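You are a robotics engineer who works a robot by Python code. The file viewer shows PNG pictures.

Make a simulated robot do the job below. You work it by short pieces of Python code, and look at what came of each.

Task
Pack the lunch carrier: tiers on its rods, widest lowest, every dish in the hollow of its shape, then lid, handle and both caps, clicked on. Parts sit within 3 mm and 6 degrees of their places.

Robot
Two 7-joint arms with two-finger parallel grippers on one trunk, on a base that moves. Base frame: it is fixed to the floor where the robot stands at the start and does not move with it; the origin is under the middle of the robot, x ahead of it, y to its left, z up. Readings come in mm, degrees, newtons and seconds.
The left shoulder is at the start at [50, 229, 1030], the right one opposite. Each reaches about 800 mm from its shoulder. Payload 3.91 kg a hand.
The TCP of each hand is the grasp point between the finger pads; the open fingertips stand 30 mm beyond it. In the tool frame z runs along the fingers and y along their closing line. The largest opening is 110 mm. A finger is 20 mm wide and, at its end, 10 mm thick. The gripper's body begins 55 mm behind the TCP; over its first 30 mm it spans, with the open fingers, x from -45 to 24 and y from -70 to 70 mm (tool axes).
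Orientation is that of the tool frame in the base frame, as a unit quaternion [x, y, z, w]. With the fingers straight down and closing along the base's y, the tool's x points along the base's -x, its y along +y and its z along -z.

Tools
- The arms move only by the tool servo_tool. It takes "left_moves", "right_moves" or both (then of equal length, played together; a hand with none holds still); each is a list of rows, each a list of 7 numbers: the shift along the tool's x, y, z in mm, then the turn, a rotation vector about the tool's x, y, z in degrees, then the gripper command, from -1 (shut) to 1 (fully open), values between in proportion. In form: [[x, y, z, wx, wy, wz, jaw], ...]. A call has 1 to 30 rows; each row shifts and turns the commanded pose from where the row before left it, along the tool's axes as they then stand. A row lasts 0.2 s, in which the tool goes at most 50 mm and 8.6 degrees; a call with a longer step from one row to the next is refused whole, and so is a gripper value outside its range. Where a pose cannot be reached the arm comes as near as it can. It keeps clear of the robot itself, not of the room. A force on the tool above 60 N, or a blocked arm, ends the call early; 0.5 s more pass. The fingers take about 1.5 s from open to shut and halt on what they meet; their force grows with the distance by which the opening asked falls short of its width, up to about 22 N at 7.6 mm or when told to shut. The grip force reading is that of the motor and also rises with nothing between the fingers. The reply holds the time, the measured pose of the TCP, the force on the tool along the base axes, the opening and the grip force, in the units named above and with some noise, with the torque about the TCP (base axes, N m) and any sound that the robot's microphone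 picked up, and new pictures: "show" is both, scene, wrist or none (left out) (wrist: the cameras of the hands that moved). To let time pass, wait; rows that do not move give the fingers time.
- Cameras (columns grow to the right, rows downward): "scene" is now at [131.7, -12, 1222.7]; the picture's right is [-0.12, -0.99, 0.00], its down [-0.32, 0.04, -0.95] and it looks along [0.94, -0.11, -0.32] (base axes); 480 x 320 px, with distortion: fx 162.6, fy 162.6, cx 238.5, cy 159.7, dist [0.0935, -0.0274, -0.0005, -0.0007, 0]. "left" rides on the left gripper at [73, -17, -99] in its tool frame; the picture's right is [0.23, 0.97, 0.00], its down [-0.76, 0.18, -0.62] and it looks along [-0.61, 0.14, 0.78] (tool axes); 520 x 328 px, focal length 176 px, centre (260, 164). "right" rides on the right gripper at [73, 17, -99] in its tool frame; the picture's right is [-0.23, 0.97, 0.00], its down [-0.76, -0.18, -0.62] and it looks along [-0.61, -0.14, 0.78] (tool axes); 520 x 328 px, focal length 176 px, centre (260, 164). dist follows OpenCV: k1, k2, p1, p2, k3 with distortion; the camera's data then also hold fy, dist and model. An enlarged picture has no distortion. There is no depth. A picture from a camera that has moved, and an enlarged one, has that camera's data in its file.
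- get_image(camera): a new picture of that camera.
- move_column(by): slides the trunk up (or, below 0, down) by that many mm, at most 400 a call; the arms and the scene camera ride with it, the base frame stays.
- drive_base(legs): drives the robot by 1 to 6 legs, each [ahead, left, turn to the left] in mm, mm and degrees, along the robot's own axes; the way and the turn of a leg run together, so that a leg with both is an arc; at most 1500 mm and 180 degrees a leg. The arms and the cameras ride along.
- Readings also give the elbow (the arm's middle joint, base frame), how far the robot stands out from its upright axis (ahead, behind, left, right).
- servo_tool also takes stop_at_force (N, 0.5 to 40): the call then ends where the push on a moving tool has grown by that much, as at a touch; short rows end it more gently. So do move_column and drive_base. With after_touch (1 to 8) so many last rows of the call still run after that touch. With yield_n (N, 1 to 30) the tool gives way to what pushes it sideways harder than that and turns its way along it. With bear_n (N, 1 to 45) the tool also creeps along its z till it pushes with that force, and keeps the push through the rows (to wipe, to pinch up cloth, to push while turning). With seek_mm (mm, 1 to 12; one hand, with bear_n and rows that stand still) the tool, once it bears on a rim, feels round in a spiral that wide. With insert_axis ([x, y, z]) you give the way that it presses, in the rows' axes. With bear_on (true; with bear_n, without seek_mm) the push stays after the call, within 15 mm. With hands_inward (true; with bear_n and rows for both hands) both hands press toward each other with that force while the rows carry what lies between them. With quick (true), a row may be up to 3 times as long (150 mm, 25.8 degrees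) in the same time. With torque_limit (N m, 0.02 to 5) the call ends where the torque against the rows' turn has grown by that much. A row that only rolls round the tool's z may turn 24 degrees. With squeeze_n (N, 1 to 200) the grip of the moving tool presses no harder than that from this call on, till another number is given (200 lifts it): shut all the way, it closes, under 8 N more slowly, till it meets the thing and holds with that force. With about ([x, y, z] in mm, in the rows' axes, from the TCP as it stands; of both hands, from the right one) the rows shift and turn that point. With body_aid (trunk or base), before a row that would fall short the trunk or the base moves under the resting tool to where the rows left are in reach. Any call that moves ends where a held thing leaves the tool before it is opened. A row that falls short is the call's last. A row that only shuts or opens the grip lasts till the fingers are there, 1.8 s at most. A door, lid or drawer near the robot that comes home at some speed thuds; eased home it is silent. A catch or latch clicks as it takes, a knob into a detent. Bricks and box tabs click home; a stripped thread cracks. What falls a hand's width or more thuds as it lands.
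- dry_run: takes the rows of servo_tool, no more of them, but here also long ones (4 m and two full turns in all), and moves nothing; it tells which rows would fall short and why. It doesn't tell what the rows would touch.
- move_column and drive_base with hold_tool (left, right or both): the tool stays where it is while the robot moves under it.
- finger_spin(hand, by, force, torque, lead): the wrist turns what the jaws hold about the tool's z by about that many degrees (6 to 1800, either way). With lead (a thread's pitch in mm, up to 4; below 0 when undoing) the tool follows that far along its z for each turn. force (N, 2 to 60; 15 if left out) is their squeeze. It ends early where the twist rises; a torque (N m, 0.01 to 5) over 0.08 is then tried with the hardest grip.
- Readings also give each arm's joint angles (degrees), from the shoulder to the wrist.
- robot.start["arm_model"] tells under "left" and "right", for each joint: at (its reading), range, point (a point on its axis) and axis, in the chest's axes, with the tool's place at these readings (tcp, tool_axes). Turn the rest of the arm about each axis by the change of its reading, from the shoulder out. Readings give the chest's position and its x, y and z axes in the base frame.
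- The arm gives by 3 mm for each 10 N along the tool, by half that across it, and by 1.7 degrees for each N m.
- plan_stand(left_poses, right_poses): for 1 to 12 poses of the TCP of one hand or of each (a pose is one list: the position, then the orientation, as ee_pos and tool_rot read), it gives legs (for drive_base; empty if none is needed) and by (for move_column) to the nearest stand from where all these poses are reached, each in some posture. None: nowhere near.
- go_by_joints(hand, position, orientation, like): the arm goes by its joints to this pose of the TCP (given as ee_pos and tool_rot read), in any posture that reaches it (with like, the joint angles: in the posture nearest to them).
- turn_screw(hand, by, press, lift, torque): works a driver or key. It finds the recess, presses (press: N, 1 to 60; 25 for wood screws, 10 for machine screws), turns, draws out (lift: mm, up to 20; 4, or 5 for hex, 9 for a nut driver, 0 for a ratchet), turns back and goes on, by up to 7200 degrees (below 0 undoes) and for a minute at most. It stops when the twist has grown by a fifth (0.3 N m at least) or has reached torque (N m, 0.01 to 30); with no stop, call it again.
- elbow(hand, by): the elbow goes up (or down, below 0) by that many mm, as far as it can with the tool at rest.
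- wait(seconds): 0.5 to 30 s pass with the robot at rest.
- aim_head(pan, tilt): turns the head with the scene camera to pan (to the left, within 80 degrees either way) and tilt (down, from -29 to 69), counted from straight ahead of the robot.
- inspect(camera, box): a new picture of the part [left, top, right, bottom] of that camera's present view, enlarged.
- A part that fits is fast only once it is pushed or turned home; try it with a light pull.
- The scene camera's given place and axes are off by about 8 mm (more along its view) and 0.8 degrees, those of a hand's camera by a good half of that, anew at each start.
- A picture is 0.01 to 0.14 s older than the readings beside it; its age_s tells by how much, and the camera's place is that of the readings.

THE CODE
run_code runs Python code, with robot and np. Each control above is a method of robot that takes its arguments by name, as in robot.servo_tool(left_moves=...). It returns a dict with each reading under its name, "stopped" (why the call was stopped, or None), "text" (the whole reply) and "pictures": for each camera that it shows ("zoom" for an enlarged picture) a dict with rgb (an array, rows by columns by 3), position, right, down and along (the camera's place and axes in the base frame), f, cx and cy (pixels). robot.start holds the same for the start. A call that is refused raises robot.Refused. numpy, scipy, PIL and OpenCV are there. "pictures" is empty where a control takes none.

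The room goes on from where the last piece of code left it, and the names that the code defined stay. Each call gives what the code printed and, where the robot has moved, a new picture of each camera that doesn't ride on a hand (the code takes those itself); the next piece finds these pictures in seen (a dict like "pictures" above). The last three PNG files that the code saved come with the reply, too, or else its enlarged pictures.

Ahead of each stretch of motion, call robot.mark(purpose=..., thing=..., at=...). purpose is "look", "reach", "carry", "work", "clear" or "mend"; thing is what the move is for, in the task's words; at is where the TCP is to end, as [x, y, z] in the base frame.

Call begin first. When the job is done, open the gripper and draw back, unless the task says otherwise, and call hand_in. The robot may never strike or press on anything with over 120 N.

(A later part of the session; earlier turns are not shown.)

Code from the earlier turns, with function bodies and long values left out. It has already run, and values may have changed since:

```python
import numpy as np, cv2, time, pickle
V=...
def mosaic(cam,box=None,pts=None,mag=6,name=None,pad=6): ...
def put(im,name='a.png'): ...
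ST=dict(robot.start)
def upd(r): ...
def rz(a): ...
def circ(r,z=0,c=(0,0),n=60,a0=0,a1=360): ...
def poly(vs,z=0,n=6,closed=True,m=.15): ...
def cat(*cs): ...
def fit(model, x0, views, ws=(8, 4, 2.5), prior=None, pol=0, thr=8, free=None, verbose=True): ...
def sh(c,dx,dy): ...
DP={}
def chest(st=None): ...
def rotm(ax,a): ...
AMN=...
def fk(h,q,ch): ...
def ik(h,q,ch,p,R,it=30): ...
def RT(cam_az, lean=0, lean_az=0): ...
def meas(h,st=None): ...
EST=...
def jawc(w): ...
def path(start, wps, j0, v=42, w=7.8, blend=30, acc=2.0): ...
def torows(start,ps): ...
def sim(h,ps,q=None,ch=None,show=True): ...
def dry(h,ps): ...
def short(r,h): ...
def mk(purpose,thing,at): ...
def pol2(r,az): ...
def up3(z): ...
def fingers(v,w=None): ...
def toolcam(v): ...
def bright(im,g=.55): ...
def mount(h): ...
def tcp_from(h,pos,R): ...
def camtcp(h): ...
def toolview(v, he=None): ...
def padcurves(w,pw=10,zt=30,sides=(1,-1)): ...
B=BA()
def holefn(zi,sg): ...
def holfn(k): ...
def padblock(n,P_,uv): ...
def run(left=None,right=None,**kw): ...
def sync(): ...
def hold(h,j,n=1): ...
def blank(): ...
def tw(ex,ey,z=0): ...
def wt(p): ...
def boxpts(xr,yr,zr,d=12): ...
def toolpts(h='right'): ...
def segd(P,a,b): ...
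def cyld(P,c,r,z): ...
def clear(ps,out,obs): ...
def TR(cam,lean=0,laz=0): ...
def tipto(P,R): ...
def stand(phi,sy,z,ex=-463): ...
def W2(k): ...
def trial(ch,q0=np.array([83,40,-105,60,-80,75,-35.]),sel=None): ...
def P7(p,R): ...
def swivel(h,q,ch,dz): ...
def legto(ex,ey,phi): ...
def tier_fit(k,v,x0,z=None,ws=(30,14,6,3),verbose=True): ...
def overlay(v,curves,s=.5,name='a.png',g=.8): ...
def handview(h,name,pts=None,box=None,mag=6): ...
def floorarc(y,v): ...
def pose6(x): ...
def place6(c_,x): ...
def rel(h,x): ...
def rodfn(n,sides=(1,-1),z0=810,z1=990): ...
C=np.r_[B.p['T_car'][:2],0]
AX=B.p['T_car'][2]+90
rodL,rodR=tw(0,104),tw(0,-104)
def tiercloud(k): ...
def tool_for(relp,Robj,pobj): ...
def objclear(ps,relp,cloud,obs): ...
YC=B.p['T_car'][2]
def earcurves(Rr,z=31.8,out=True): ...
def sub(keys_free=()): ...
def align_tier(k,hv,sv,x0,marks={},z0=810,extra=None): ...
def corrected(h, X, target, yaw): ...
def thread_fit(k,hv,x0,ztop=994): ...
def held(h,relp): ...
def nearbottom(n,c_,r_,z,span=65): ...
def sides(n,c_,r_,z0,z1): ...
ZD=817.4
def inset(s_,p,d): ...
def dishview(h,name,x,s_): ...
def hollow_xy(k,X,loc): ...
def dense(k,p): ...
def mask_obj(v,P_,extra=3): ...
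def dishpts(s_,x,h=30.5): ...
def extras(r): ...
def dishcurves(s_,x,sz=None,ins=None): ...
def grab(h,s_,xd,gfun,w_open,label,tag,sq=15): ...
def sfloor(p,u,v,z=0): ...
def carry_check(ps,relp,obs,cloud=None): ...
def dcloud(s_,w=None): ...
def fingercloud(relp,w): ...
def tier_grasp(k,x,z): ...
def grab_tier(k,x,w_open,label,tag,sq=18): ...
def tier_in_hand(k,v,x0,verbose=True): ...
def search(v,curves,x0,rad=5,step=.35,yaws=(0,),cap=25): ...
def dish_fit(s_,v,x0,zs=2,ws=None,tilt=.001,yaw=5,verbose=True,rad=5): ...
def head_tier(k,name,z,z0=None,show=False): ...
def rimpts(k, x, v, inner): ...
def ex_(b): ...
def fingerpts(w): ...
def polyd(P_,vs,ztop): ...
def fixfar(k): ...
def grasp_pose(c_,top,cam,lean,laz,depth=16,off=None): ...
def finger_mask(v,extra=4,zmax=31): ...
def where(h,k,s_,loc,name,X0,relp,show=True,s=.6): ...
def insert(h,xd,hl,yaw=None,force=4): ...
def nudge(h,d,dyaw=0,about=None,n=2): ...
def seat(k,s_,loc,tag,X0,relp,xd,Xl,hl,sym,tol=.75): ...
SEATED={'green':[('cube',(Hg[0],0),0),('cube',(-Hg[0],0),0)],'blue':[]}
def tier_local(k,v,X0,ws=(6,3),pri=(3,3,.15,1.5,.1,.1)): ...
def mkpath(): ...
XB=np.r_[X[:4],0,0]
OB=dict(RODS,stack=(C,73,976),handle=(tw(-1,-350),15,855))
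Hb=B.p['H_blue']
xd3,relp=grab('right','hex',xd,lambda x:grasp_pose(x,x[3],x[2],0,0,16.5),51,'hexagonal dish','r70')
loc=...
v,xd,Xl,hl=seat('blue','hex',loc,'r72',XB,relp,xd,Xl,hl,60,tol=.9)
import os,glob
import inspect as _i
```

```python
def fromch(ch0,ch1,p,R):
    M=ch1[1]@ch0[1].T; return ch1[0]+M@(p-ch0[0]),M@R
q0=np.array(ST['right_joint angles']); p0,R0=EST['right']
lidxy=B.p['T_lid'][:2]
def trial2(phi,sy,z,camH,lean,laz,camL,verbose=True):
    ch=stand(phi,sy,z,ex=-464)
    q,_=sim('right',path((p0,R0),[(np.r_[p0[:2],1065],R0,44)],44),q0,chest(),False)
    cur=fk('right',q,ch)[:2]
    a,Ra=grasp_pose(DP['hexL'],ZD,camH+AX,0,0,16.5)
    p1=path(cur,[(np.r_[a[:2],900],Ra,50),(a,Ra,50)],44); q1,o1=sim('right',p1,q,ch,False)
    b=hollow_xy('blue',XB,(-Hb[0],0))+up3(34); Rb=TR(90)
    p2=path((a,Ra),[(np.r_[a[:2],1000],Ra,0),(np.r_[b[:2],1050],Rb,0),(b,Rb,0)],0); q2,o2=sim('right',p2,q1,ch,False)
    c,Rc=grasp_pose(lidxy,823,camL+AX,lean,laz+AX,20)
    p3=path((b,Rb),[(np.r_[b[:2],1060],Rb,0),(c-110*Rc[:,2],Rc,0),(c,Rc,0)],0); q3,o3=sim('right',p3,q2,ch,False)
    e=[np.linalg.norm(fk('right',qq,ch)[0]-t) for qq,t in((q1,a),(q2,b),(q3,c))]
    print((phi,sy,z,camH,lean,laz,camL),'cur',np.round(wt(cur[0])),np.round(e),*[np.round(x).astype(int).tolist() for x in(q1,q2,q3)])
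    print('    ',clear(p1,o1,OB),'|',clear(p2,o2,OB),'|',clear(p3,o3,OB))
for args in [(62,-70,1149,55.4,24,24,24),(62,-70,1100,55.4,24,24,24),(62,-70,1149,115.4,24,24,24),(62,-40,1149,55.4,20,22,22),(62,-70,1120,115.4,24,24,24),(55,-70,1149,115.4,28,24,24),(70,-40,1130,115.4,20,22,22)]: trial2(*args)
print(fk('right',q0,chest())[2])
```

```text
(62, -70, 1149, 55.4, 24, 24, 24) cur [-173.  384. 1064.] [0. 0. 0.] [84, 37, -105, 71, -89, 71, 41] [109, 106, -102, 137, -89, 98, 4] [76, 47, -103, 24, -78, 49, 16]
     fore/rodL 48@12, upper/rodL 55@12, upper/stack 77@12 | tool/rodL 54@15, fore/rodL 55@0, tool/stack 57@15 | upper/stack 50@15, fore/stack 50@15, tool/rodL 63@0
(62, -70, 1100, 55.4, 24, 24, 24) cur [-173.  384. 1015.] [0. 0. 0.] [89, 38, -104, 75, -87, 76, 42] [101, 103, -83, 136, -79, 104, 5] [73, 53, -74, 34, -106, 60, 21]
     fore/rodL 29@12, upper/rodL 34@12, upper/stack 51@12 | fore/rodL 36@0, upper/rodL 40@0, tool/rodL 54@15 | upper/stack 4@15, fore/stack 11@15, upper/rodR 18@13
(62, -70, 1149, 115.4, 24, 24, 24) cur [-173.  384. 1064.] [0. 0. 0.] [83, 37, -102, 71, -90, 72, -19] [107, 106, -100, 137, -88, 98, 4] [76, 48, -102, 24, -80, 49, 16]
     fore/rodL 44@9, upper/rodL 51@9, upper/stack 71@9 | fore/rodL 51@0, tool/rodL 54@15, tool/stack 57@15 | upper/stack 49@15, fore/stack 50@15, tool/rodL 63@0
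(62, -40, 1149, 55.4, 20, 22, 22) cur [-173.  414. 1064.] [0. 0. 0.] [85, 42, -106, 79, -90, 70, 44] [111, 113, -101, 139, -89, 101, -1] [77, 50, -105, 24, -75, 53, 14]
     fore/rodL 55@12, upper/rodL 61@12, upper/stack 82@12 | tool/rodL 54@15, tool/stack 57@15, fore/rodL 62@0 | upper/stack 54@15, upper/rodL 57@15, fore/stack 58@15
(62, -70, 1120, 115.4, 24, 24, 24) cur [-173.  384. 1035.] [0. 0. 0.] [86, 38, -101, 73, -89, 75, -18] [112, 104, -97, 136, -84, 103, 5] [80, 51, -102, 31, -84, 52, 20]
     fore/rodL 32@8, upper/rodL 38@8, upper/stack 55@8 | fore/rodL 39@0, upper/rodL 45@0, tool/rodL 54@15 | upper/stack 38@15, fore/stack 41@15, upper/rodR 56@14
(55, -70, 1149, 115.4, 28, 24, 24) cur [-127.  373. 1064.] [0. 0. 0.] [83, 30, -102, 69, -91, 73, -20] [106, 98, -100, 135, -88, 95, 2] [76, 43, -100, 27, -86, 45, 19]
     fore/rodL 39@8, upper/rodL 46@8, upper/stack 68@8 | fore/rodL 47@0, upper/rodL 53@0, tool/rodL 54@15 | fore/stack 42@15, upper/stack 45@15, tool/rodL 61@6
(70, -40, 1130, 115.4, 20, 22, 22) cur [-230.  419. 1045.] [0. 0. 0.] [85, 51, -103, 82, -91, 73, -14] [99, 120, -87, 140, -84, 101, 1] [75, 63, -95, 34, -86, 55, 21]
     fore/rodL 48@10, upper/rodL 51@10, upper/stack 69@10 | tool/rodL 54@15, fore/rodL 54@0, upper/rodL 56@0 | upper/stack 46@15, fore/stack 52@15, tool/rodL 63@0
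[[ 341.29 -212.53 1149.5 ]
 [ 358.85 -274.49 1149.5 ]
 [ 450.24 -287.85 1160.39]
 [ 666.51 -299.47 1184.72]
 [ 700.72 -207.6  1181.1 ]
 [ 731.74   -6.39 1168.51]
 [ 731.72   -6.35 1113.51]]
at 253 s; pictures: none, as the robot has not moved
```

```python
p,R=EST['right']; mk('clear','hexagonal dish',np.r_[p[:2],1068])
r=run(right=hold('right',45))
p,R=EST['right']
r=run(right=path(EST['right'],[(p+up3(35),R,45),(np.r_[p[:2],1068],R,51)],45))
ch=stand(62,-70,1149,ex=-464); cey=wt(ch[0])[1]; leg=legto(-464,cey,62); print(cey,leg)
a,Ra=grasp_pose(DP['hexL'],ZD,115.4+AX,0,0,16.5); mk('reach','left hexagonal dish',a)
r=upd(robot.drive_base(legs=[leg])); sync(); print(r['stopped'],r['robot x, y, heading'],wt(np.r_[r['robot x, y, heading'][:2],0]),EST['right'][0],wt(EST['right'][0]),r['chest position'])
```

```text
right t=253.9 p=[733.1, -5.8, 977.8] F=[-1.2, 0.1, -0.4] M=[0.03, 0.05, 0.01] w=45.2 g=0.0 q=[97, 24, -97, 90, -83, 86, 1]
   tcp [732.   -7.2 977. ] off [-0.   0.  -0.1] [ 0.    0.01 -0.  ]
right t=255.1 p=[730.6, -5.6, 1069.1] F=[-0.3, -0.8, 0.8] M=[-0.01, 0.0, -0.04] w=50.5 g=0.0 q=[105, 23, -91, 87, -76, 96, 0]
   tcp [ 730.3   -7.6 1068.1] off [-1.7 -0.4  0.1] [ 0.17 -0.   -0.15]
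-6.638391764977315 [117.38658072060197, 121.19913514603567, 36.128717588879695]
None [274.6, 93.3, 52.1] [-468.2    -9.53    0.  ] [ 626.16  429.18 1068.44] [-180.8   382.65 1068.44] [275.3, 94.1, 1148.5]
at 257 s; pictures: scene
```

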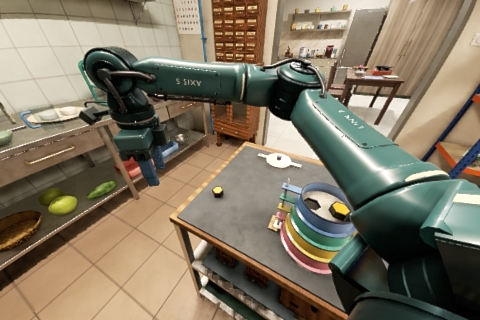

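```python
xd=np.r_[DP['hexL'][:2],DP['hexL'][2]+120,ZD,0,0]
g,Rg=grasp_pose(xd,ZD,xd[2],0,0,16.5); mk('reach','left hexagonal dish',g)
ps=path(EST['right'],[(g+up3(110),Rg,51),(g+up3(40),Rg,51)],51)
if carry_check(ps,None,OB):
    r=run(right=ps)
    v=dishview('right','r73',xd,'hex'); xd=dish_fit('hex',v,xd,rad=9); overlay(v,dishcurves('hex',xd),s=1)
```

```text
sim right 9 rows err 0.0 margin 20 [  86.   39. -100.   73.  -89.   77.  -18.] elbow [ 783.   84. 1128.]
fore/rodL 62@8, upper/rodL 68@8, upper/stack 87@8 | j2 [24, 28, 31, 35, 37, 39, 39, 39, 38]
 dry: every row is in reach
right t=259.6 p=[821.1, 378.1, 870.5] F=[-0.2, 0.6, -0.8] M=[0.0, 0.04, -0.01] w=50.5 g=0.1 q=[87, 38, -101, 73, -89, 77, -19]
   tcp [821.2 377.1 870.1] off [ 2.1  2.1 -0.8] [ 0.08 -0.17 -0.02]
fit [821.11, 374.69, 105.12, 817.75, -0.0, 0.0] n [108] / 108 med 0.31
at 260 s; pictures: scene, a.png
```

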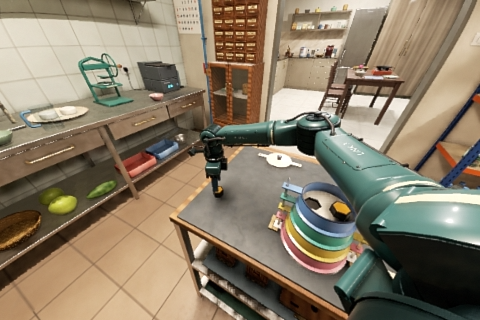

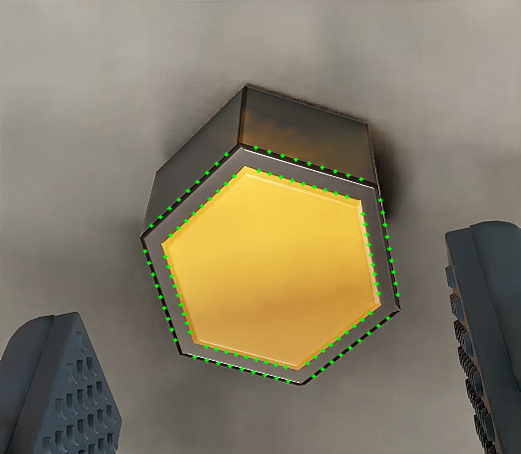

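```python
xd3,relp=grab('right','hex',xd,lambda x:grasp_pose(x,x[3],x[2],0,0,16.5),51,'left hexagonal dish','r74')
```

```text
right t=260.9 p=[820.8, 375.6, 832.2] F=[-0.3, 0.3, 1.4] M=[-0.04, 0.02, -0.01] w=50.5 g=0.0 q=[83, 38, -101, 71, -90, 73, -19]
   tcp [819.3 374.8 831. ] off [-1.8  0.1 -0.2] [-0.02 -0.14  0.16]
fit [819.72, 374.93, 105.05, 817.3, -0.0, 0.0] n [108] / 108 med 0.31
in hand frame [ 0.06  0.44 13.74]
right t=262.1 p=[821.1, 375.7, 831.9] F=[0.0, -0.9, -0.1] M=[-0.02, -0.03, 0.0] w=37.4 g=12.7 q=[82, 37, -101, 70, -90, 73, -20]
   tcp [820.1 374.3 831. ] off [ 0.8 -0.4 -0. ] [-0.14  0.37 -0.02]
fit [820.01, 374.12, 105.41, 817.52, -0.0, 0.0] n [90] / 108 med 0.26
in hand frame [-0.15 -0.1  13.48]
at 262 s; pictures: scene, a.png
```

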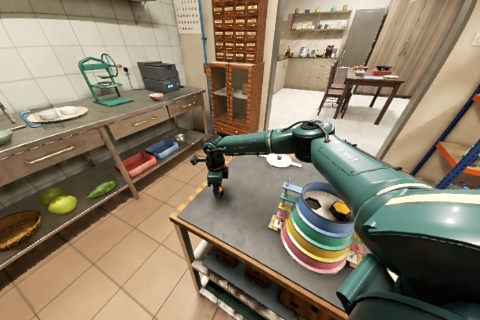

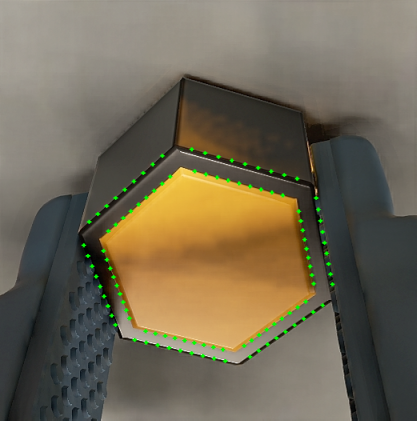

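```python
loc=(-Hb[0],0)
pt,Rt=tool_for(relp,rz(XB[2]+180),hollow_xy('blue',XB,loc)+up3(36))
p,R=EST['right']; mk('carry','left hexagonal dish',pt-up3(16))
ps=path(EST['right'],[(p+up3(70),R,0),(tw(10,190,1072),Rt,0),(np.r_[pt[:2],1072],Rt,0),(pt,Rt,0)],0)
ob={k:OB[k] for k in('rodL','rodR')}
print(objclear(ps,relp,dcloud('hex'),ob))
if carry_check(ps,relp,OB):
    r=run(right=ps)
    v,xd,Xl,hl=where('right','blue','hex',loc,'r75',XB,relp)
```

```text
[237, 236, 221, 192, 162, 133, 103, 74, 45, 25, 25, 39, 47, 47, 47]
 sim right 15 rows err 0.0 margin 2 [110. 105. -98. 136. -85. 101.   4.] elbow [ 692. -238. 1123.]
fore/rodL 48@0, upper/rodL 55@0, tool/rodL 63@14 | j2 [38, 39, 43, 48, 54, 59, 63, 68, 74, 81, 89, 97, 102, 104, 105]
 dry: every row is in reach
right t=265.6 p=[742.9, 54.2, 992.6] F=[-0.1, 0.1, -1.6] M=[0.0, 0.0, 0.0] w=37.4 g=12.4 q=[107, 105, -97, 136, -86, 100, 4]
   tcp [741.4  54.  991.3] off [-1.5  1.9 -1.8] [ 0.15 -0.09 -0.02]
fit [737.16, 22.18, -99.85, 942.5, 0.01, -0.0] n [50] / 222 med 0.24
   hollows only [737.29  22.73 -99.83 943.7    0.    -0.  ]
dish-hollow [-1.28  1.18 35.28] tilt [ 0.15 -0.09] yaw -179.99665567248792
at 266 s; pictures: scene, a.png
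```

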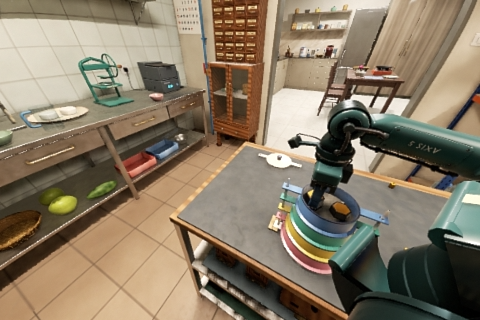

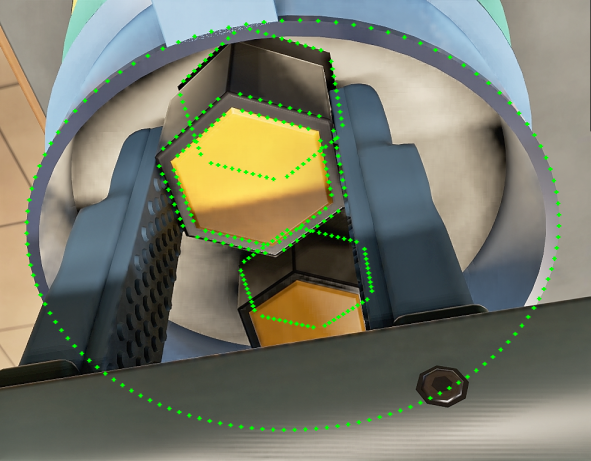

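```python
v,xd,Xl,hl=seat('blue','hex',loc,'r76',XB,relp,xd,Xl,hl,60,tol=.9)
```

```text
right t=266.0 p=[743.9, 51.9, 989.7] F=[1.2, 0.4, -0.3] M=[-0.02, 0.02, -0.02] w=37.4 g=12.5 q=[107, 106, -97, 136, -86, 100, 4]
   tcp [743.1  51.9 988. ] off [ 0.5 -1.   0. ] [ 0.03 -0.06  0.04]
fit [737.54, 21.04, -99.82, 942.51, 0.14, -0.0] n [60] / 223 med 0.18
   hollows only [737.65  21.28 -99.82 943.33  -0.     0.  ]
dish-hollow [ 0.13  0.16 31.94] tilt [ 0.05 -0.15] yaw -179.97454000691823
 STOPPED: stopped in row 6 (right hand): the force on the tool changed by as much as was asked; the comma
right t=267.8 p=[742.6, 52.2, 977.3] F=[-0.2, 0.7, 0.4] M=[0.0, 0.01, 0.0] w=37.4 g=12.6 q=[106, 106, -98, 137, -88, 97, 3]
   tcp [743.7  52.8 978.5] off [0.6 1.  4.9] [ 0.07 -0.07  0.01]
fit [738.6, 21.85, -99.83, 944.42, 0.0, 0.0] n [36] / 223 med 0.14
   hollows only [738.16  21.85 -99.83 943.64   0.     0.  ]
dish-hollow [-0.37  0.28 20.57] tilt [ 0.25 -0.22] yaw -179.961326545494
fit [743.56, 52.75, 80.2, 965.04, 0.25, -0.22] n [86] / 108 med 0.26
seen dish-hollow [-0.34  0.33 20.61]
at 268 s; pictures: scene, a.png
```

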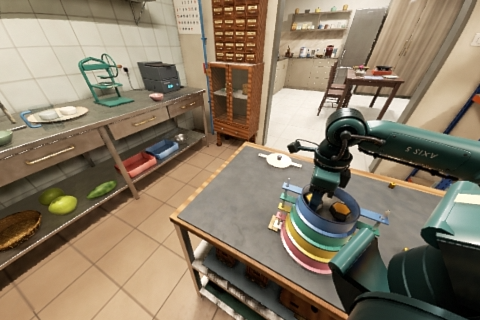

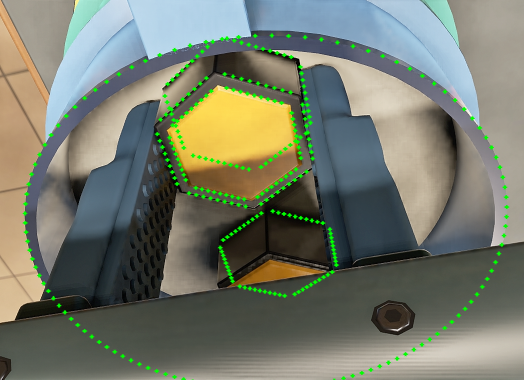

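```python
SEATED['blue'].append(('hex',loc,0))
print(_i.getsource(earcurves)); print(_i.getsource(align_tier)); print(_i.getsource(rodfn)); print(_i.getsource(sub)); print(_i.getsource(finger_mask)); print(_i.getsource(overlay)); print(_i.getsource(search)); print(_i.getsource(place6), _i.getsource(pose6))
print({k:np.round(v,2).tolist() for k,v in B.p.items() if not k.startswith('v_')})
v=mosaic('scene',pts=np.vstack([circ(125,z,lidxy)[0] for z in(787,830)]),name='s22',mag=6)
put(cv2.resize(v['img'],None,fx=2,fy=2,interpolation=cv2.INTER_CUBIC),'a.png')
```

```text
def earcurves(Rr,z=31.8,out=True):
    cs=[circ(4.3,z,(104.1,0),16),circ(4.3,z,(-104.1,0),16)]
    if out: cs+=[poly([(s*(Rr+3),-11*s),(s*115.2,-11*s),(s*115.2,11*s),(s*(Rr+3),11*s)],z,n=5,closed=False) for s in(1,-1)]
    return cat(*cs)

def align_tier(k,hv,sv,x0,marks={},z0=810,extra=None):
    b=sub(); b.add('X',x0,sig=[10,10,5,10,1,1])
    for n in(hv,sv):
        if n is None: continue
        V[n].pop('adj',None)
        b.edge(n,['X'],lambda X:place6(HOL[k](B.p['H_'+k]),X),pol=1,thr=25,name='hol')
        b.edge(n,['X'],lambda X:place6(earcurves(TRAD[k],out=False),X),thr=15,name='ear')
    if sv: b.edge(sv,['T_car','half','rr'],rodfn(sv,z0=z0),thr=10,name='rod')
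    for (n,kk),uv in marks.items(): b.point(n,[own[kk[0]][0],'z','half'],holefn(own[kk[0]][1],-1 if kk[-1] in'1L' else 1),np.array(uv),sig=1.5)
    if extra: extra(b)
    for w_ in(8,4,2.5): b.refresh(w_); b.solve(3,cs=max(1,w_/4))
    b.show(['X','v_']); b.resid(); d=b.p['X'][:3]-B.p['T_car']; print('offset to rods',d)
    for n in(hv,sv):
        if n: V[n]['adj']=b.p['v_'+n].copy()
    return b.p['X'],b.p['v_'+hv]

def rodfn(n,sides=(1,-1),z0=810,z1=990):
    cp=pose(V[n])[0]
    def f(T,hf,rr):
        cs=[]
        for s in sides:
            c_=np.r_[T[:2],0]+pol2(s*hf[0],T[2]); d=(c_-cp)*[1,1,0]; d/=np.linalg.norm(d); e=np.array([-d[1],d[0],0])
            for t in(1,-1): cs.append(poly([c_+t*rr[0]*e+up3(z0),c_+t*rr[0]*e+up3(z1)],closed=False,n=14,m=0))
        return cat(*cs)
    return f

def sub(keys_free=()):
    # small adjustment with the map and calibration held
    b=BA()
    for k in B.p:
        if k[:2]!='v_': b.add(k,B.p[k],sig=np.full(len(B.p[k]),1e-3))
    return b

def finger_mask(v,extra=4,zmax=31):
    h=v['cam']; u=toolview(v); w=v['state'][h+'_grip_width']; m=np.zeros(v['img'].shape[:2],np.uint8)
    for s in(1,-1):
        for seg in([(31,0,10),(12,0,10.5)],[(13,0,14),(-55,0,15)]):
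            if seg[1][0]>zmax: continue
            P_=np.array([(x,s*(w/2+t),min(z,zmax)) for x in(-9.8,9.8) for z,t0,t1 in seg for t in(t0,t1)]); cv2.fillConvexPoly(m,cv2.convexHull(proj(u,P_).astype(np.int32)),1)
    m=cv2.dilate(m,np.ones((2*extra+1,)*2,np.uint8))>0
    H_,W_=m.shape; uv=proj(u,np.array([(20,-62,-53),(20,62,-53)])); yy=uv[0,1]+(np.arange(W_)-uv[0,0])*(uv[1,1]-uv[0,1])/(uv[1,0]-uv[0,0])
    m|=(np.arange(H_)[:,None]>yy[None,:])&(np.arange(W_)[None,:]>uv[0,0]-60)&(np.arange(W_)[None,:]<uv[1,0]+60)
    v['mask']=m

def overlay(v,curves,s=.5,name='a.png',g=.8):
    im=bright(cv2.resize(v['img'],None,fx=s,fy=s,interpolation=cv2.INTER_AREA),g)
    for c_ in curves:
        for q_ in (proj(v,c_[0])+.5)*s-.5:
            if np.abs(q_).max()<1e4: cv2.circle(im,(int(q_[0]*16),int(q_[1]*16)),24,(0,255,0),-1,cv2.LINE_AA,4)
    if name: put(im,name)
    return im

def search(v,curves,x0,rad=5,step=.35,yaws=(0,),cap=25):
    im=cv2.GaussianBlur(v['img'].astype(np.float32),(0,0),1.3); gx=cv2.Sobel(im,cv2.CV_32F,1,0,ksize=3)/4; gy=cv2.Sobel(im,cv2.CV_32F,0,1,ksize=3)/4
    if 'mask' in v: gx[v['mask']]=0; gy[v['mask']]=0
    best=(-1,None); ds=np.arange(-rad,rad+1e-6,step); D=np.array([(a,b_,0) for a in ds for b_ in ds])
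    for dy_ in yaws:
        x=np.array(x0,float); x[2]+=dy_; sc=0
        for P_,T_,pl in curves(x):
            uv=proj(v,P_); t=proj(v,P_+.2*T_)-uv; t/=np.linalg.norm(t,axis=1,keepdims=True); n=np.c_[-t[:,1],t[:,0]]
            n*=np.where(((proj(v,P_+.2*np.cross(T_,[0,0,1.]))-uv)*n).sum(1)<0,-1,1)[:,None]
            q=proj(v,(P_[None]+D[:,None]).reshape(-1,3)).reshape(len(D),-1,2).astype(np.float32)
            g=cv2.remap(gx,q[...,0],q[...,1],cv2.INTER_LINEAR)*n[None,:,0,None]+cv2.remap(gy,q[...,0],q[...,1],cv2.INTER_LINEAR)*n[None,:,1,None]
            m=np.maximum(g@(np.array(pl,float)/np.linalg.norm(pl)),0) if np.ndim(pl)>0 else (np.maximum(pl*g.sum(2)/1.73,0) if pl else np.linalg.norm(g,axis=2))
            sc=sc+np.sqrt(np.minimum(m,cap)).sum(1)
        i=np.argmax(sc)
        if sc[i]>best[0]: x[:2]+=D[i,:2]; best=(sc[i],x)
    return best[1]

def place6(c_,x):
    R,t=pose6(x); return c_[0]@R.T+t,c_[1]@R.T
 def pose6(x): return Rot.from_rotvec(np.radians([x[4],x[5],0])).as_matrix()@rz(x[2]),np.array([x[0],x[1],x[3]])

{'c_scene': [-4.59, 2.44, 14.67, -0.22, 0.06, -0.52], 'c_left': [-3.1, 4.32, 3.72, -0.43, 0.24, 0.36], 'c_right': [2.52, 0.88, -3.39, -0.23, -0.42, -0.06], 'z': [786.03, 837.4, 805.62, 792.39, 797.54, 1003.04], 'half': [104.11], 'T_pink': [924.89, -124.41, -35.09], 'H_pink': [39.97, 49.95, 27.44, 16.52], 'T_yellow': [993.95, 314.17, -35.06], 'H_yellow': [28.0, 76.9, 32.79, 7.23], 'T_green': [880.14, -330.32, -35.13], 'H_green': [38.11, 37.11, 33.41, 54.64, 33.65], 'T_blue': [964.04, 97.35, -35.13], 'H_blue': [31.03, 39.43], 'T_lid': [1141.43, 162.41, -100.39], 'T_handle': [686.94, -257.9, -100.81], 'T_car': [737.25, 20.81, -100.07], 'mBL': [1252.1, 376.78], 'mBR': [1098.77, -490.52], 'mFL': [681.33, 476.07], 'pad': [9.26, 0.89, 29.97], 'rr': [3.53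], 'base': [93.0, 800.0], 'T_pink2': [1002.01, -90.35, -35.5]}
at 268 s; pictures: a.png
```

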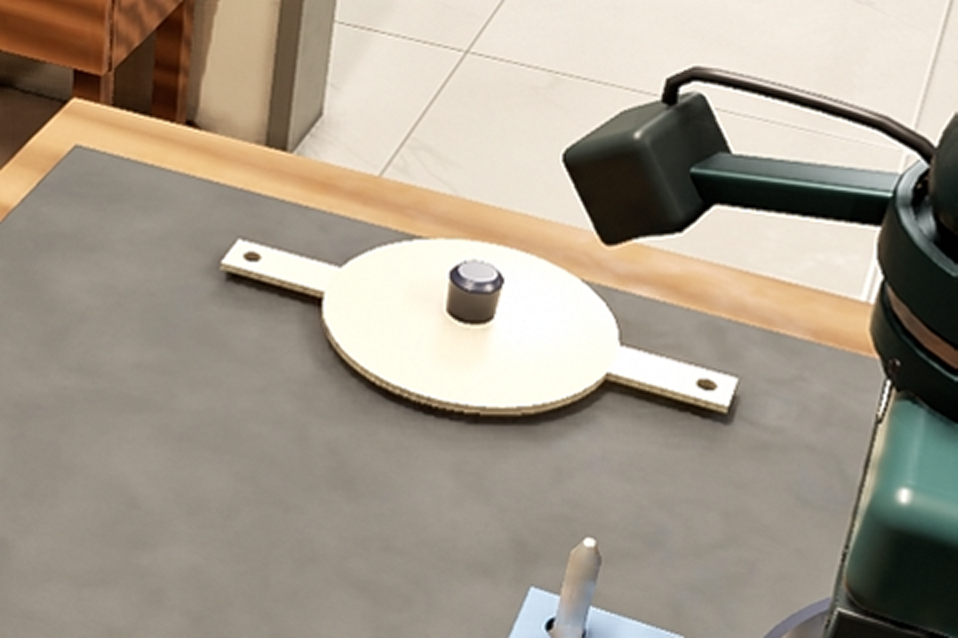

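```python
p,R=EST['right']; mk('clear','left hexagonal dish',np.r_[p[:2],1060])
lidxy=B.p['T_lid'][:2]
c,Rc=grasp_pose(lidxy,823,24+AX,24,24+AX,17)
pre=c-28*Rc[:,2]+up3(18)
ps=path((p,R),[(p+up3(35),R,45),(np.r_[p[:2],1068],R,45),(tw(190,110,1030),TR(55,12,24),42),(pre-40*Rc[:,2]+up3(20),Rc,40),(pre,Rc,40)],45)
print(c,pre,[round(float((a[0]+30*a[1][:,2])[2])) for a in ps],[np.round(wt(a[0])[:2]).tolist() for a in ps])
ok=carry_check(ps,None,OB)
```

```text
[1133.26  160.38  833.41] [1122.21  157.64  876.99] [963, 998, 1031, 1030, 1023, 1015, 1008, 998, 981, 961, 941, 921, 896, 863, 850] [[1.0, 33.0], [1.0, 33.0], [8.0, 35.0], [40.0, 49.0], [77.0, 64.0], [115.0, 79.0], [153.0, 95.0], [189.0, 111.0], [222.0, 128.0], [253.0, 146.0], [284.0, 164.0], [316.0, 182.0], [341.0, 195.0], [351.0, 200.0], [355.0, 202.0]]
 sim right 15 rows err 0.1 margin 4 [  82.   57. -100.   40.  -90.   54.   26.] elbow [ 797.  -12. 1119.]
tool/rodL 63@0, tool/stack 72@0, upper/rodR 75@14 | j2 [105, 103, 100, 98, 96, 93, 90, 87, 83, 79, 74, 68, 63, 58, 56]
 dry: every row is in reach
at 268 s; pictures: scene
```

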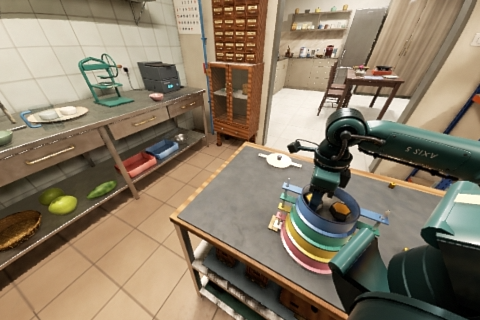

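```python
r=run(right=hold('right',45))
mk('reach','lid',c)
p,R=EST['right']
ps=path((p,R),[(p+up3(35),R,45),(np.r_[p[:2],1068],R,45),(tw(190,110,1030),TR(55,12,24),42),(pre-40*Rc[:,2]+up3(20),Rc,40),(pre,Rc,40)],45)
r=run(right=ps)
def lidcurves(x,R_=64,out=True):
    cs=[circ(4.3,0,(104.1,0),16),circ(4.3,0,(-104.1,0),16)]
    if out: cs+=[poly([(s*(R_+3),-11*s),(s*115.2,-11*s),(s*115.2,11*s),(s*(R_+3),11*s)],0,n=6,closed=False) for s in(1,-1)]
    return place6(cat(*cs),x)
xl=np.r_[B.p['T_lid'],797.5,0,0]
v=handview('right','r77',pts=np.vstack([place6(circ(66,0),xl)[0],lidcurves(xl)[0]]))
overlay(v,[lidcurves(xl),place6(circ(64,0,n=60),xl),place6(circ(10,22),xl)],s=.7)
```

```text
right t=268.4 p=[742.6, 52.1, 977.3] F=[0.0, 0.3, 0.5] M=[0.0, -0.02, 0.01] w=45.5 g=0.0 q=[106, 106, -98, 137, -88, 97, 3]
   tcp [743.7  52.7 978.4] off [ 0.1 -0.1 -0.1] [-0.01  0.   -0.  ]
right t=271.8 p=[1119.8, 154.7, 875.3] F=[-0.4, -0.6, 0.3] M=[0.03, 0.04, 0.02] w=40.3 g=0.0 q=[80, 58, -97, 41, -93, 54, 26]
   tcp [1119.1  155.9  873.2] off [-3.1 -1.8 -3.8] [-0.08  0.34 -0.2 ]
at 272 s; pictures: scene, a.png
```

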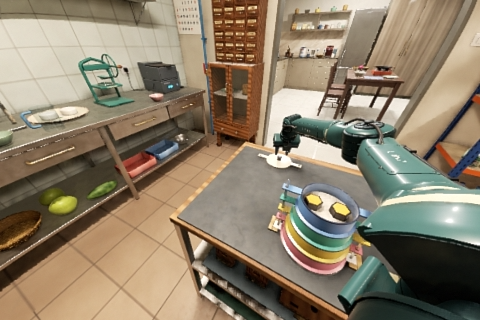

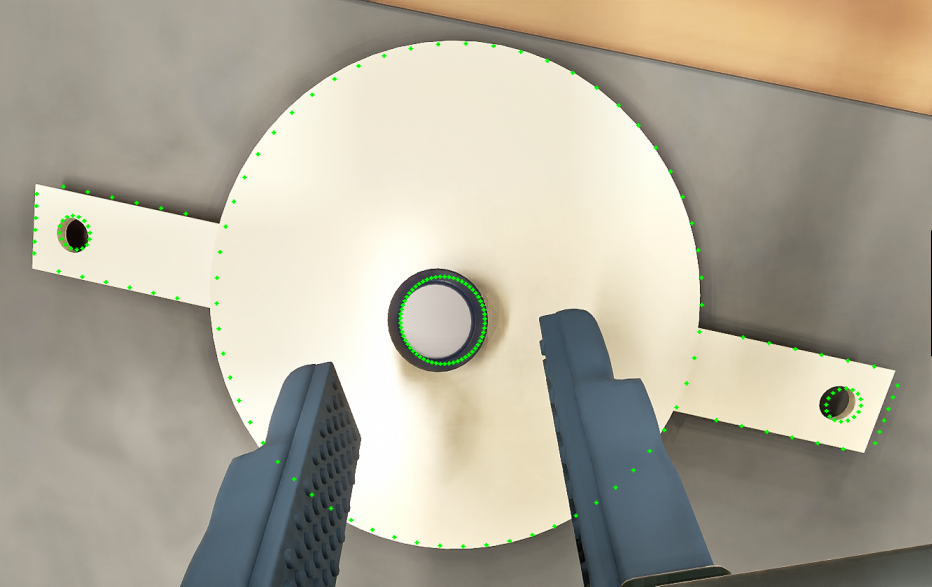

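```python
def lidmodel(x,RL):
    return [place6(cat(circ(RL,0,n=72)),x)+(0,),lidcurves(x,RL)+(0,)]
b=sub(); b.add('X',xl,sig=[5,5,3,2,.01,.01]); b.add('RL',[64.5],sig=[2]); b.add('K',[11.5,20,8.5,24],sig=[2,4,2,4]); b.add('E',[4.3,11,115.2],sig=[.5,.5,.5])
def lidE(X,RL,E):
    return place6(cat(circ(E[0],0,(104.1,0),16),circ(E[0],0,(-104.1,0),16),*[poly([(s*(RL[0]+3),-E[1]*s),(s*E[2],-E[1]*s),(s*E[2],E[1]*s),(s*(RL[0]+3),E[1]*s)],0,n=6,closed=False) for s in(1,-1)]),X)
def arcs(r_,z,n=72,gap=12):
    P_,T_=circ(r_,z,n=n); k=np.abs(np.sin(np.arange(n)*2*np.pi/n))>np.sin(np.radians(gap)); return P_[k],T_[k]
b.edge('r77',['X','RL'],lambda X,RL:place6(arcs(RL[0],0),X),thr=15,name='disc')
b.edge('r77',['X','RL','E'],lidE,thr=15,name='ear')
b.edge('r77',['X','K'],lambda X,K:place6(circ(K[0],K[1],n=36),X),thr=40,name='knob')
b.edge('s22',['X','RL','E'],lambda X,RL,E:place6(cat(circ(E[0],0,(104.1,0),16),circ(E[0],0,(-104.1,0),16)),X),thr=15,name='ear')
b.edge('s22',['X','K'],lambda X,K:sides('s22',X[:2],K[0],X[3]+3,X[3]+17),thr=15,name='knob')
for w_ in(14,8,4,2.5): b.refresh(w_); b.solve(3,cs=max(1,w_/4))
b.show(['X','v_','RL','K','E']); b.resid()
for n in('r77','s22'): V[n]['adj']=b.p['v_'+n].copy()
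X=b.p['X'];K=b.p['K']
cs=[lidE(X,b.p['RL'],b.p['E']),place6(arcs(b.p['RL'][0],0),X),place6(circ(K[0],K[1],n=24),X),place6(circ(K[0],0,n=24),X),place6(circ(K[2],K[3],n=24),X)]
overlay(V['r77'],cs,s=.7); overlay(V['s22'],cs,s=2,name='b.png')
```

```text
X [1141.59, 163.13, -100.13, 796.91, -0.0, 0.0] +- [1.05, 0.94, 0.04, 0.9, 0.01, 0.01]
RL [65.04] +- [0.05]
K [11.92, 22.31, 8.5, 24.0] +- [0.05, 0.52, 2.0, 4.0]
E [4.42, 11.04, 115.12] +- [0.04, 0.04, 0.09]
v_r77 [0.29, -0.6, 0.46, 0.01, -0.01, 0.0] +- [1.05, 0.93, 0.9, 0.03, 0.04, 0.04]
v_s22 [-0.3, 0.56, -0.24, 0.01, 0.01, 0.02] +- [1.07, 0.95, 0.99, 0.05, 0.05, 0.05]
{'r77:disc': (49, 0.11), 'r77:ear': (68, 0.06), 'r77:knob': (36, 0.06), 's22:ear': (32, 0.36), 's22:knob': (12, 1.12)}
at 272 s; pictures: a.png, b.png
```

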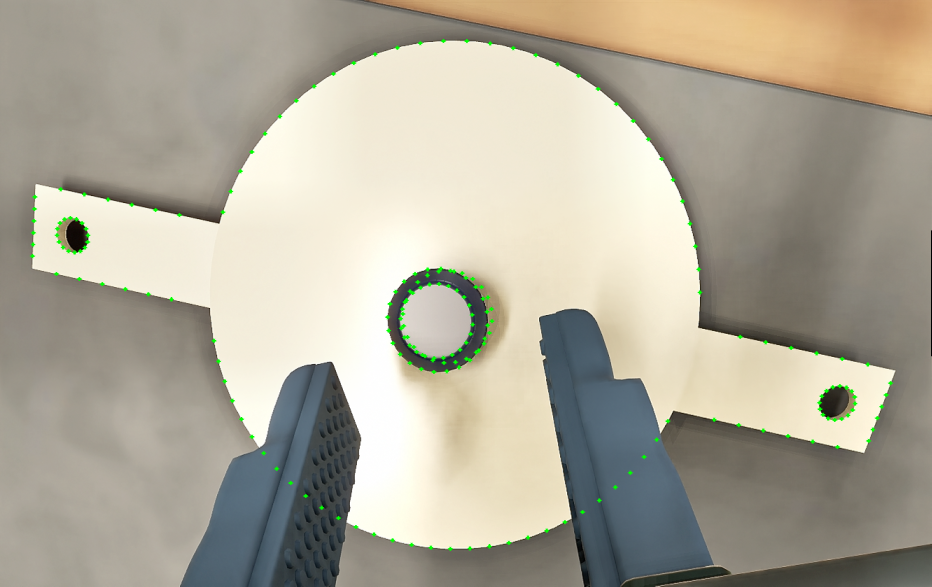

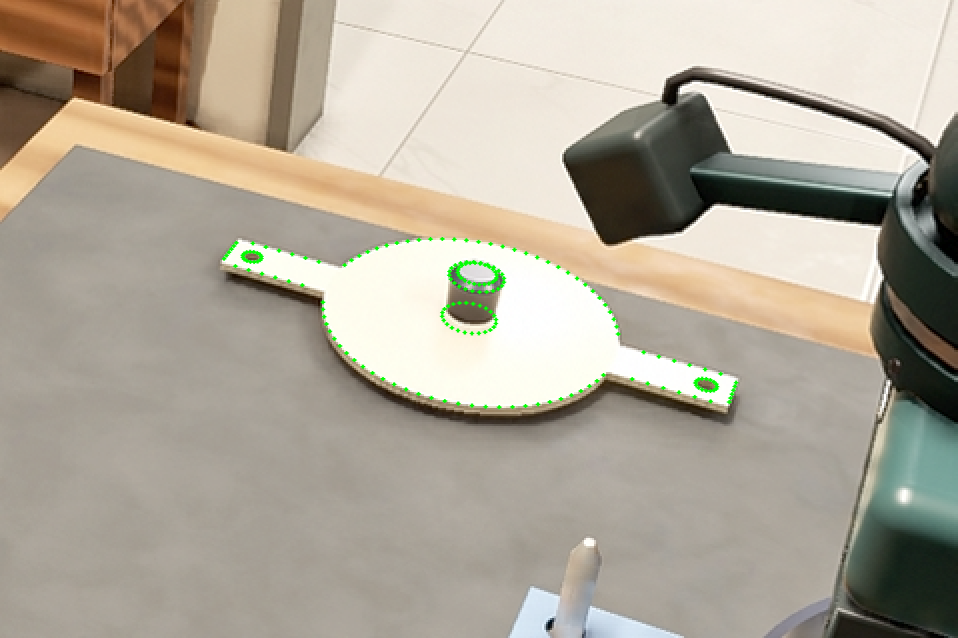

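```python
RL=b.p['RL'].copy(); EL=b.p['E'].copy(); KL=b.p['K'].copy()
def lidm(x): return [lidE(x,RL,EL)+(0,),place6(arcs(RL[0],0),x)+(0,)]
def lid_fit(v,x0,tilt=.01,ws=(12,6,3,2.5)):
    v.pop('adj',None); return fit(lambda x,v:lidm(x),x0,[v],ws=ws,thr=15,prior=[8,8,5,8,tilt,tilt])
def lidview(name,x): return handview('right',name,pts=np.vstack([c_[0] for c_ in lidm(x)]))
xl=lid_fit(V['r77'],X)
c,Rc=grasp_pose(xl,xl[3]+25,24+AX,24,24+AX,17,off=5.5); mk('reach','lid',c)
ps=path(EST['right'],[(c,Rc,40)],40,v=22)
if carry_check(ps,None,OB):
    r=run(right=ps)
    v=lidview('r78',xl); xl=lid_fit(v,xl); rl=rel('right',xl); print(rl[0], 'knob ring in tool', rl[0]+rl[1]@[0,0,22])
    overlay(v,lidm(xl),s=.6)
```

```text
fit [1141.27, 163.7, -100.13, 796.44, -0.0, 0.0] n [117] / 130 med 0.08
 sim right 4 rows err 0.0 margin 17 [ 73.  46. -93.  19. -85.  51.  13.] elbow [ 788.   42. 1084.]
upper/stack 43@3, fore/stack 44@3, upper/rodL 52@3 | j2 [56, 53, 48, 45]
 dry: every row is in reach
right t=272.9 p=[1135.8, 162.9, 834.7] F=[-0.3, -0.2, 0.2] M=[-0.03, 0.0, -0.01] w=40.5 g=0.3 q=[73, 44, -92, 16, -85, 51, 11]
   tcp [1135.1  162.3  833.9] off [0.4 0.2 2. ] [ 0.14 -0.07 -0.12]
fit [1140.47, 163.4, -100.12, 797.46, -0.0, 0.0] n [100] / 130 med 0.13
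[-9.89  0.27 35.44] knob ring in tool [-0.91  0.22 15.36]
at 273 s; pictures: scene, a.png
```

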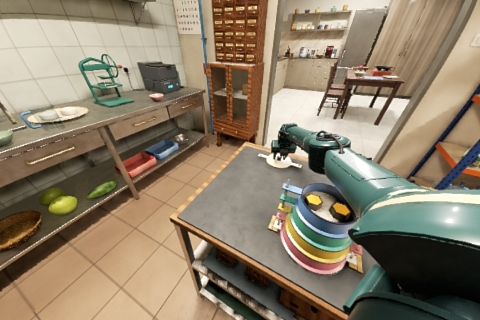

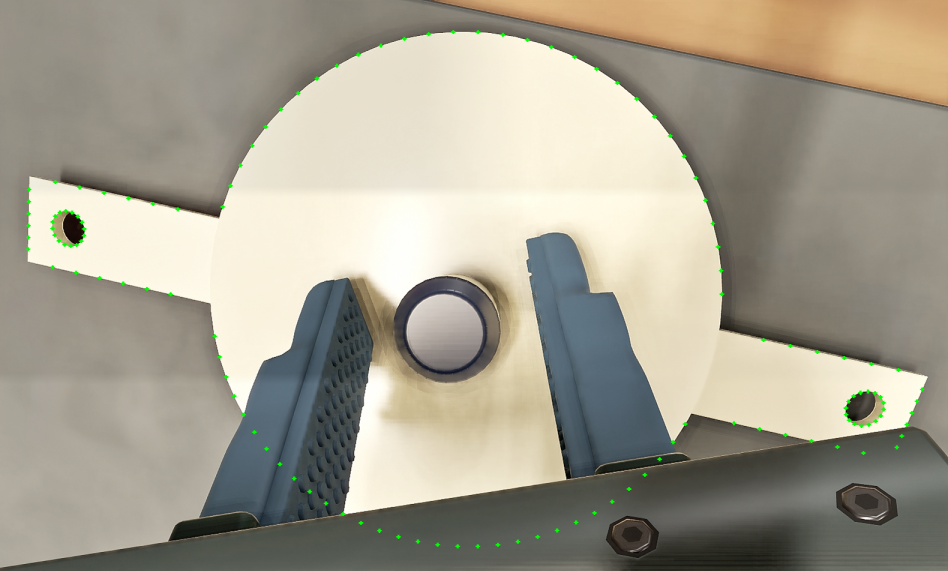

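```python
mk('work','grip the lid',EST['right'][0]); r=run(right=hold('right',0),squeeze_n=200)
v=lidview('r79',xl); xl=lid_fit(v,xl,tilt=1); relL=rel('right',xl); print(relL[0]); overlay(v,lidm(xl),s=.5)
lidcloud=np.vstack([circ(65,z,n=24)[0] for z in(0,-9)]+[np.array([(s*a,t*11,-5) for s in(1,-1) for a in(75,90,105,115) for t in(1,-1)])])
# plan: lift, drive to F3, hover
q1=np.array(ST['right_joint angles']); p1,R1=EST['right']; ch0=chest()
for phi,sy in[(65,-330),(55,-330),(45,-330),(62,-280)]:
    ch=stand(phi,sy,1149,ex=-464)
    up=np.r_[(p1-pol2(70,24+AX))[:2],1065]
    qa,oa=sim('right',path((p1,R1),[(p1+up3(30)-pol2(5,24+AX),R1,0),(up,R1,0)],0),q1,ch0,False)
    cur=fk('right',qa,ch)[:2]; pt,Rt=tool_for(relL,rz(YC),np.r_[C[:2],1014])
    ps=path(cur,[(np.r_[pt[:2],1065],Rt,0),(pt,Rt,0),(pt-up3(34),Rt,0)],0); qb,ob_=sim('right',ps,qa,ch)
    print(phi,sy,np.round(wt(cur[0])),np.round(qa),clear(ps,ob_,OB))
```

```text
right t=273.6 p=[1137.6, 162.0, 835.3] F=[-0.1, 0.1, 0.7] M=[-0.04, -0.03, 0.01] w=22.8 g=21.6 q=[74, 44, -96, 15, -81, 51, 10]
   tcp [1138.   160.2  834.2] off [ 2.9 -2.1  0.4] [-0.07 -0.19  0.07]
fit [1142.43, 161.41, -100.1, 797.89, 0.0, -0.02] n [103] / 130 med 0.09
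[-10.78  -0.1   35.02]
 sim right 11 rows err 0.0 margin 18 [ 108.   61. -103.  120. -105.   92.   99.] elbow [ 754. -284. 1196.]
65 -330 [ 301.  -57. 1067.] [ 110.   70. -102.   67. -100.   80.   35.] tool/rodR 55@10, tool/stack 72@10, tool/rodL 89@10
 sim right 12 rows err 0.0 margin 22 [ 107.   52. -102.  119. -104.   89.   97.] elbow [ 740. -288. 1205.]
55 -330 [ 327. -154. 1067.] [ 110.   70. -102.   67. -100.   80.   35.] tool/rodR 55@11, tool/stack 72@11, tool/rodL 89@11
 sim right 13 rows err 0.0 margin 25 [ 106.   44. -101.  117. -104.   86.   94.] elbow [ 719. -293. 1212.]
45 -330 [ 330. -256. 1067.] [ 110.   70. -102.   67. -100.   80.   35.] tool/rodR 55@12, tool/stack 72@12, tool/rodL 89@12
 sim right 11 rows err 0.0 margin 15 [ 110.   68. -103.  129. -105.   93.   98.] elbow [ 753. -284. 1190.]
62 -280 [ 311.  -35. 1067.] [ 110.   70. -102.   67. -100.   80.   35.] tool/rodR 55@10, tool/stack 72@10, tool/rodL 89@10
at 274 s; pictures: scene, a.png
```

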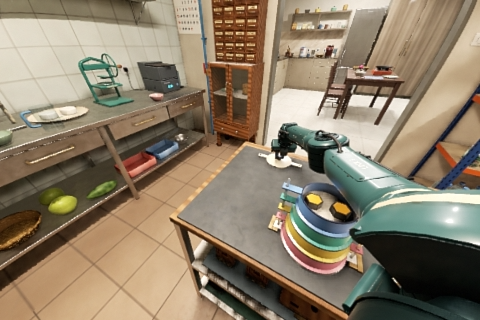

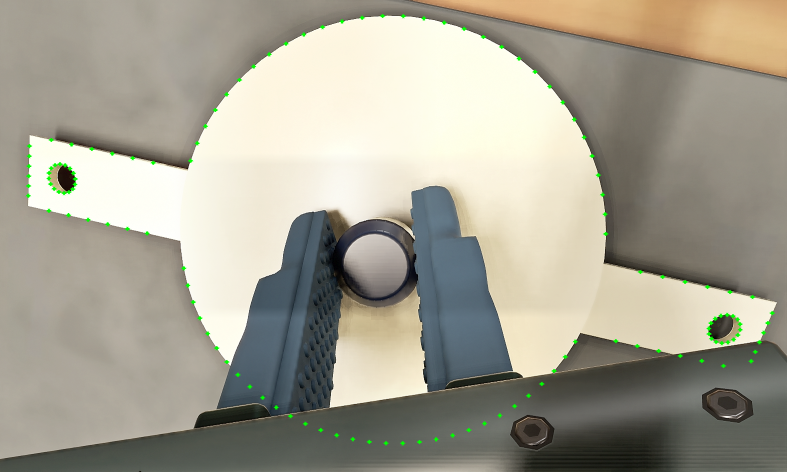

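```python
hxy=B.p['T_handle'][:2]; capN=np.array([782.5,-231.]); capF=np.array([1090,-303.])
def trial3(phi,sy,z,camH=90,camN=90,camF=0,leanF=17,lazF=5,camFp=None,lazp=None):
    ch=stand(phi,sy,z,ex=-464)
    qa,oa=sim('right',path((p1,R1),[(p1+up3(30)-pol2(5,24+AX),R1,0),(up,R1,0)],0),q1,ch0,False)
    cur=fk('right',qa,ch)[:2]; pt,Rt=tool_for(relL,rz(YC),np.r_[C[:2],980]); q=qa; print('---',phi,sy,z)
    def go(nm,tp,tR,zh=1075):
        nonlocal q,cur
        ps=path(cur,[(np.r_[cur[0][:2],zh],cur[1],0),(np.r_[tp[:2],zh],tR,0),(tp,tR,0)],0); q,o=sim('right',ps,q,ch,False); cur=(tp,tR)
        print('%-8s'%nm,'%.0f'%np.linalg.norm(fk('right',q,ch)[0]-tp),np.round(q).astype(int).tolist(),'j4max %.0f'%max(a[0][3] for a in o),clear(ps,o,{k:OB[k] for k in('rodL','rodR','stack')}))
    go('lid',pt,Rt)
    go('handle',np.r_[hxy,860],TR(camH)); go('h place',np.r_[C[:2],1053],TR(camH),1095)
    go('capN',np.r_[capN,825],TR(camN),1110); go('capN pl',np.r_[rodR[:2],1023],TR(camN),1080)
    c_,Rc_=grasp_pose(capF,812,camF+AX,leanF,lazF+AX,16); go('capF',c_,Rc_,1080)
    dy=0 if lazp is None else lazp-lazF
    c2,Rc2=grasp_pose(rodL,1010,camF+dy+AX,leanF,lazF+dy+AX,16); go('capF pl',c2,Rc2,1110)
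trial3(65,-330,1149); trial3(65,-360,1149); trial3(70,-360,1149,camN=0,leanF=20,lazF=8);trial3(60,-360,1149,camN=0,leanF=20,lazF=8)
```

```text
--- 65 -330 1149
lid      0 [108, 61, -103, 120, -105, 92, 99] j4max 120 tool/rodR 55@10, tool/stack 72@10, tool/rodL 89@10
handle   0 [96, 120, -118, 137, -109, 77, -4] j4max 141 tool/rodR 67@0, tool/stack 86@0, tool/rodL 101@0
h place  0 [86, 58, -67, 102, -88, 109, 18] j4max 141 tool/rodR 68@0, tool/stack 103@0, tool/rodL 130@14
capN     0 [42, 101, -76, 115, -97, 56, -8] j4max 121 tool/stack 90@14, tool/rodR 97@13, fore/rodR 104@15
capN pl  0 [73, 79, -59, 122, -85, 104, 18] j4max 122 tool/rodR 75@12, tool/stack 90@0, fore/rodR 106@0
capF     0 [50, 69, -57, 31, -98, 60, 25] j4max 121 tool/rodR 89@0, tool/stack 117@0, fore/rodR 159@0
capF pl  0 [88, 40, -78, 88, -108, 106, 109] j4max 90 tool/rodL 75@23, tool/stack 84@23, upper/rodR 99@23
--- 65 -360 1149
lid      0 [107, 56, -103, 114, -105, 91, 98] j4max 114 tool/rodR 55@10, tool/stack 72@10, tool/rodL 89@10
handle   0 [92, 111, -116, 136, -108, 74, 2] j4max 140 tool/rodR 67@0, tool/stack 86@0, tool/rodL 101@0
h place  0 [88, 53, -70, 95, -89, 108, 17] j4max 140 tool/rodR 68@0, tool/stack 103@0, tool/rodL 130@14
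capN     0 [45, 96, -75, 113, -98, 61, -6] j4max 119 tool/stack 90@14, tool/rodR 97@13, fore/rodR 104@15
capN pl  0 [73, 72, -57, 117, -88, 107, 19] j4max 119 tool/rodR 75@12, tool/stack 90@0, fore/rodR 106@0
capF     0 [54, 64, -53, 27, -105, 62, 25] j4max 116 tool/rodR 89@0, tool/stack 117@0, fore/rodR 156@0
capF pl  0 [86, 34, -74, 80, -113, 107, 105] j4max 84 tool/rodL 75@23, tool/stack 84@23, upper/rodR 91@23
--- 70 -360 1149
lid      0 [108, 61, -104, 114, -105, 92, 98] j4max 114 tool/rodR 55@9, tool/stack 72@9, tool/rodL 89@9
handle   0 [97, 117, -119, 137, -109, 77, 2] j4max 141 tool/rodR 67@0, tool/stack 86@0, tool/rodL 101@0
h place  0 [88, 58, -70, 96, -89, 108, 18] j4max 141 tool/rodR 68@0, tool/stack 103@0, tool/rodL 130@14
capN     0 [57, 101, -88, 114, -98, 59, 85] j4max 119 tool/rodR 72@18, tool/stack 99@19, fore/rodR 104@21
capN pl  0 [66, 76, -51, 117, -87, 107, 110] j4max 119 tool/rodR 72@0, tool/stack 99@0, fore/rodR 106@0
capF     0 [46, 75, -62, 38, -93, 54, 33] j4max 117 tool/rodR 89@0, tool/stack 116@0, fore/rodR 155@0
capF pl  0 [87, 39, -75, 83, -114, 106, 108] j4max 88 tool/rodL 74@23, tool/stack 79@23, upper/rodR 93@23
--- 60 -360 1149
lid      0 [107, 52, -103, 113, -104, 89, 97] j4max 113 tool/rodR 55@11, tool/stack 72@11, tool/rodL 89@11
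handle   0 [104, 108, -125, 135, -109, 78, 0] j4max 139 tool/rodR 67@0, tool/stack 86@0, tool/rodL 101@0
h place  0 [95, 50, -79, 95, -86, 104, 16] j4max 139 tool/rodR 68@0, tool/stack 103@0, tool/rodL 130@14
capN     0 [122, 93, -147, 112, -101, 68, 82] j4max 118 tool/rodR 72@18, tool/stack 99@19, fore/rodR 104@21
capN pl  0 [129, 66, -123, 116, -76, 86, 105] j4max 118 tool/rodR 72@0, tool/stack 99@0, fore/rodR 106@0
capF     0 [80, 62, -122, 31, -62, 47, 26] j4max 115 tool/rodR 89@0, tool/stack 116@0, tool/rodL 161@0
capF pl  0 [116, 26, -122, 82, -83, 79, 111] j4max 86 tool/rodL 74@23, tool/stack 79@23, tool/rodR 149@23
at 274 s; pictures: none, as the robot has not moved
```

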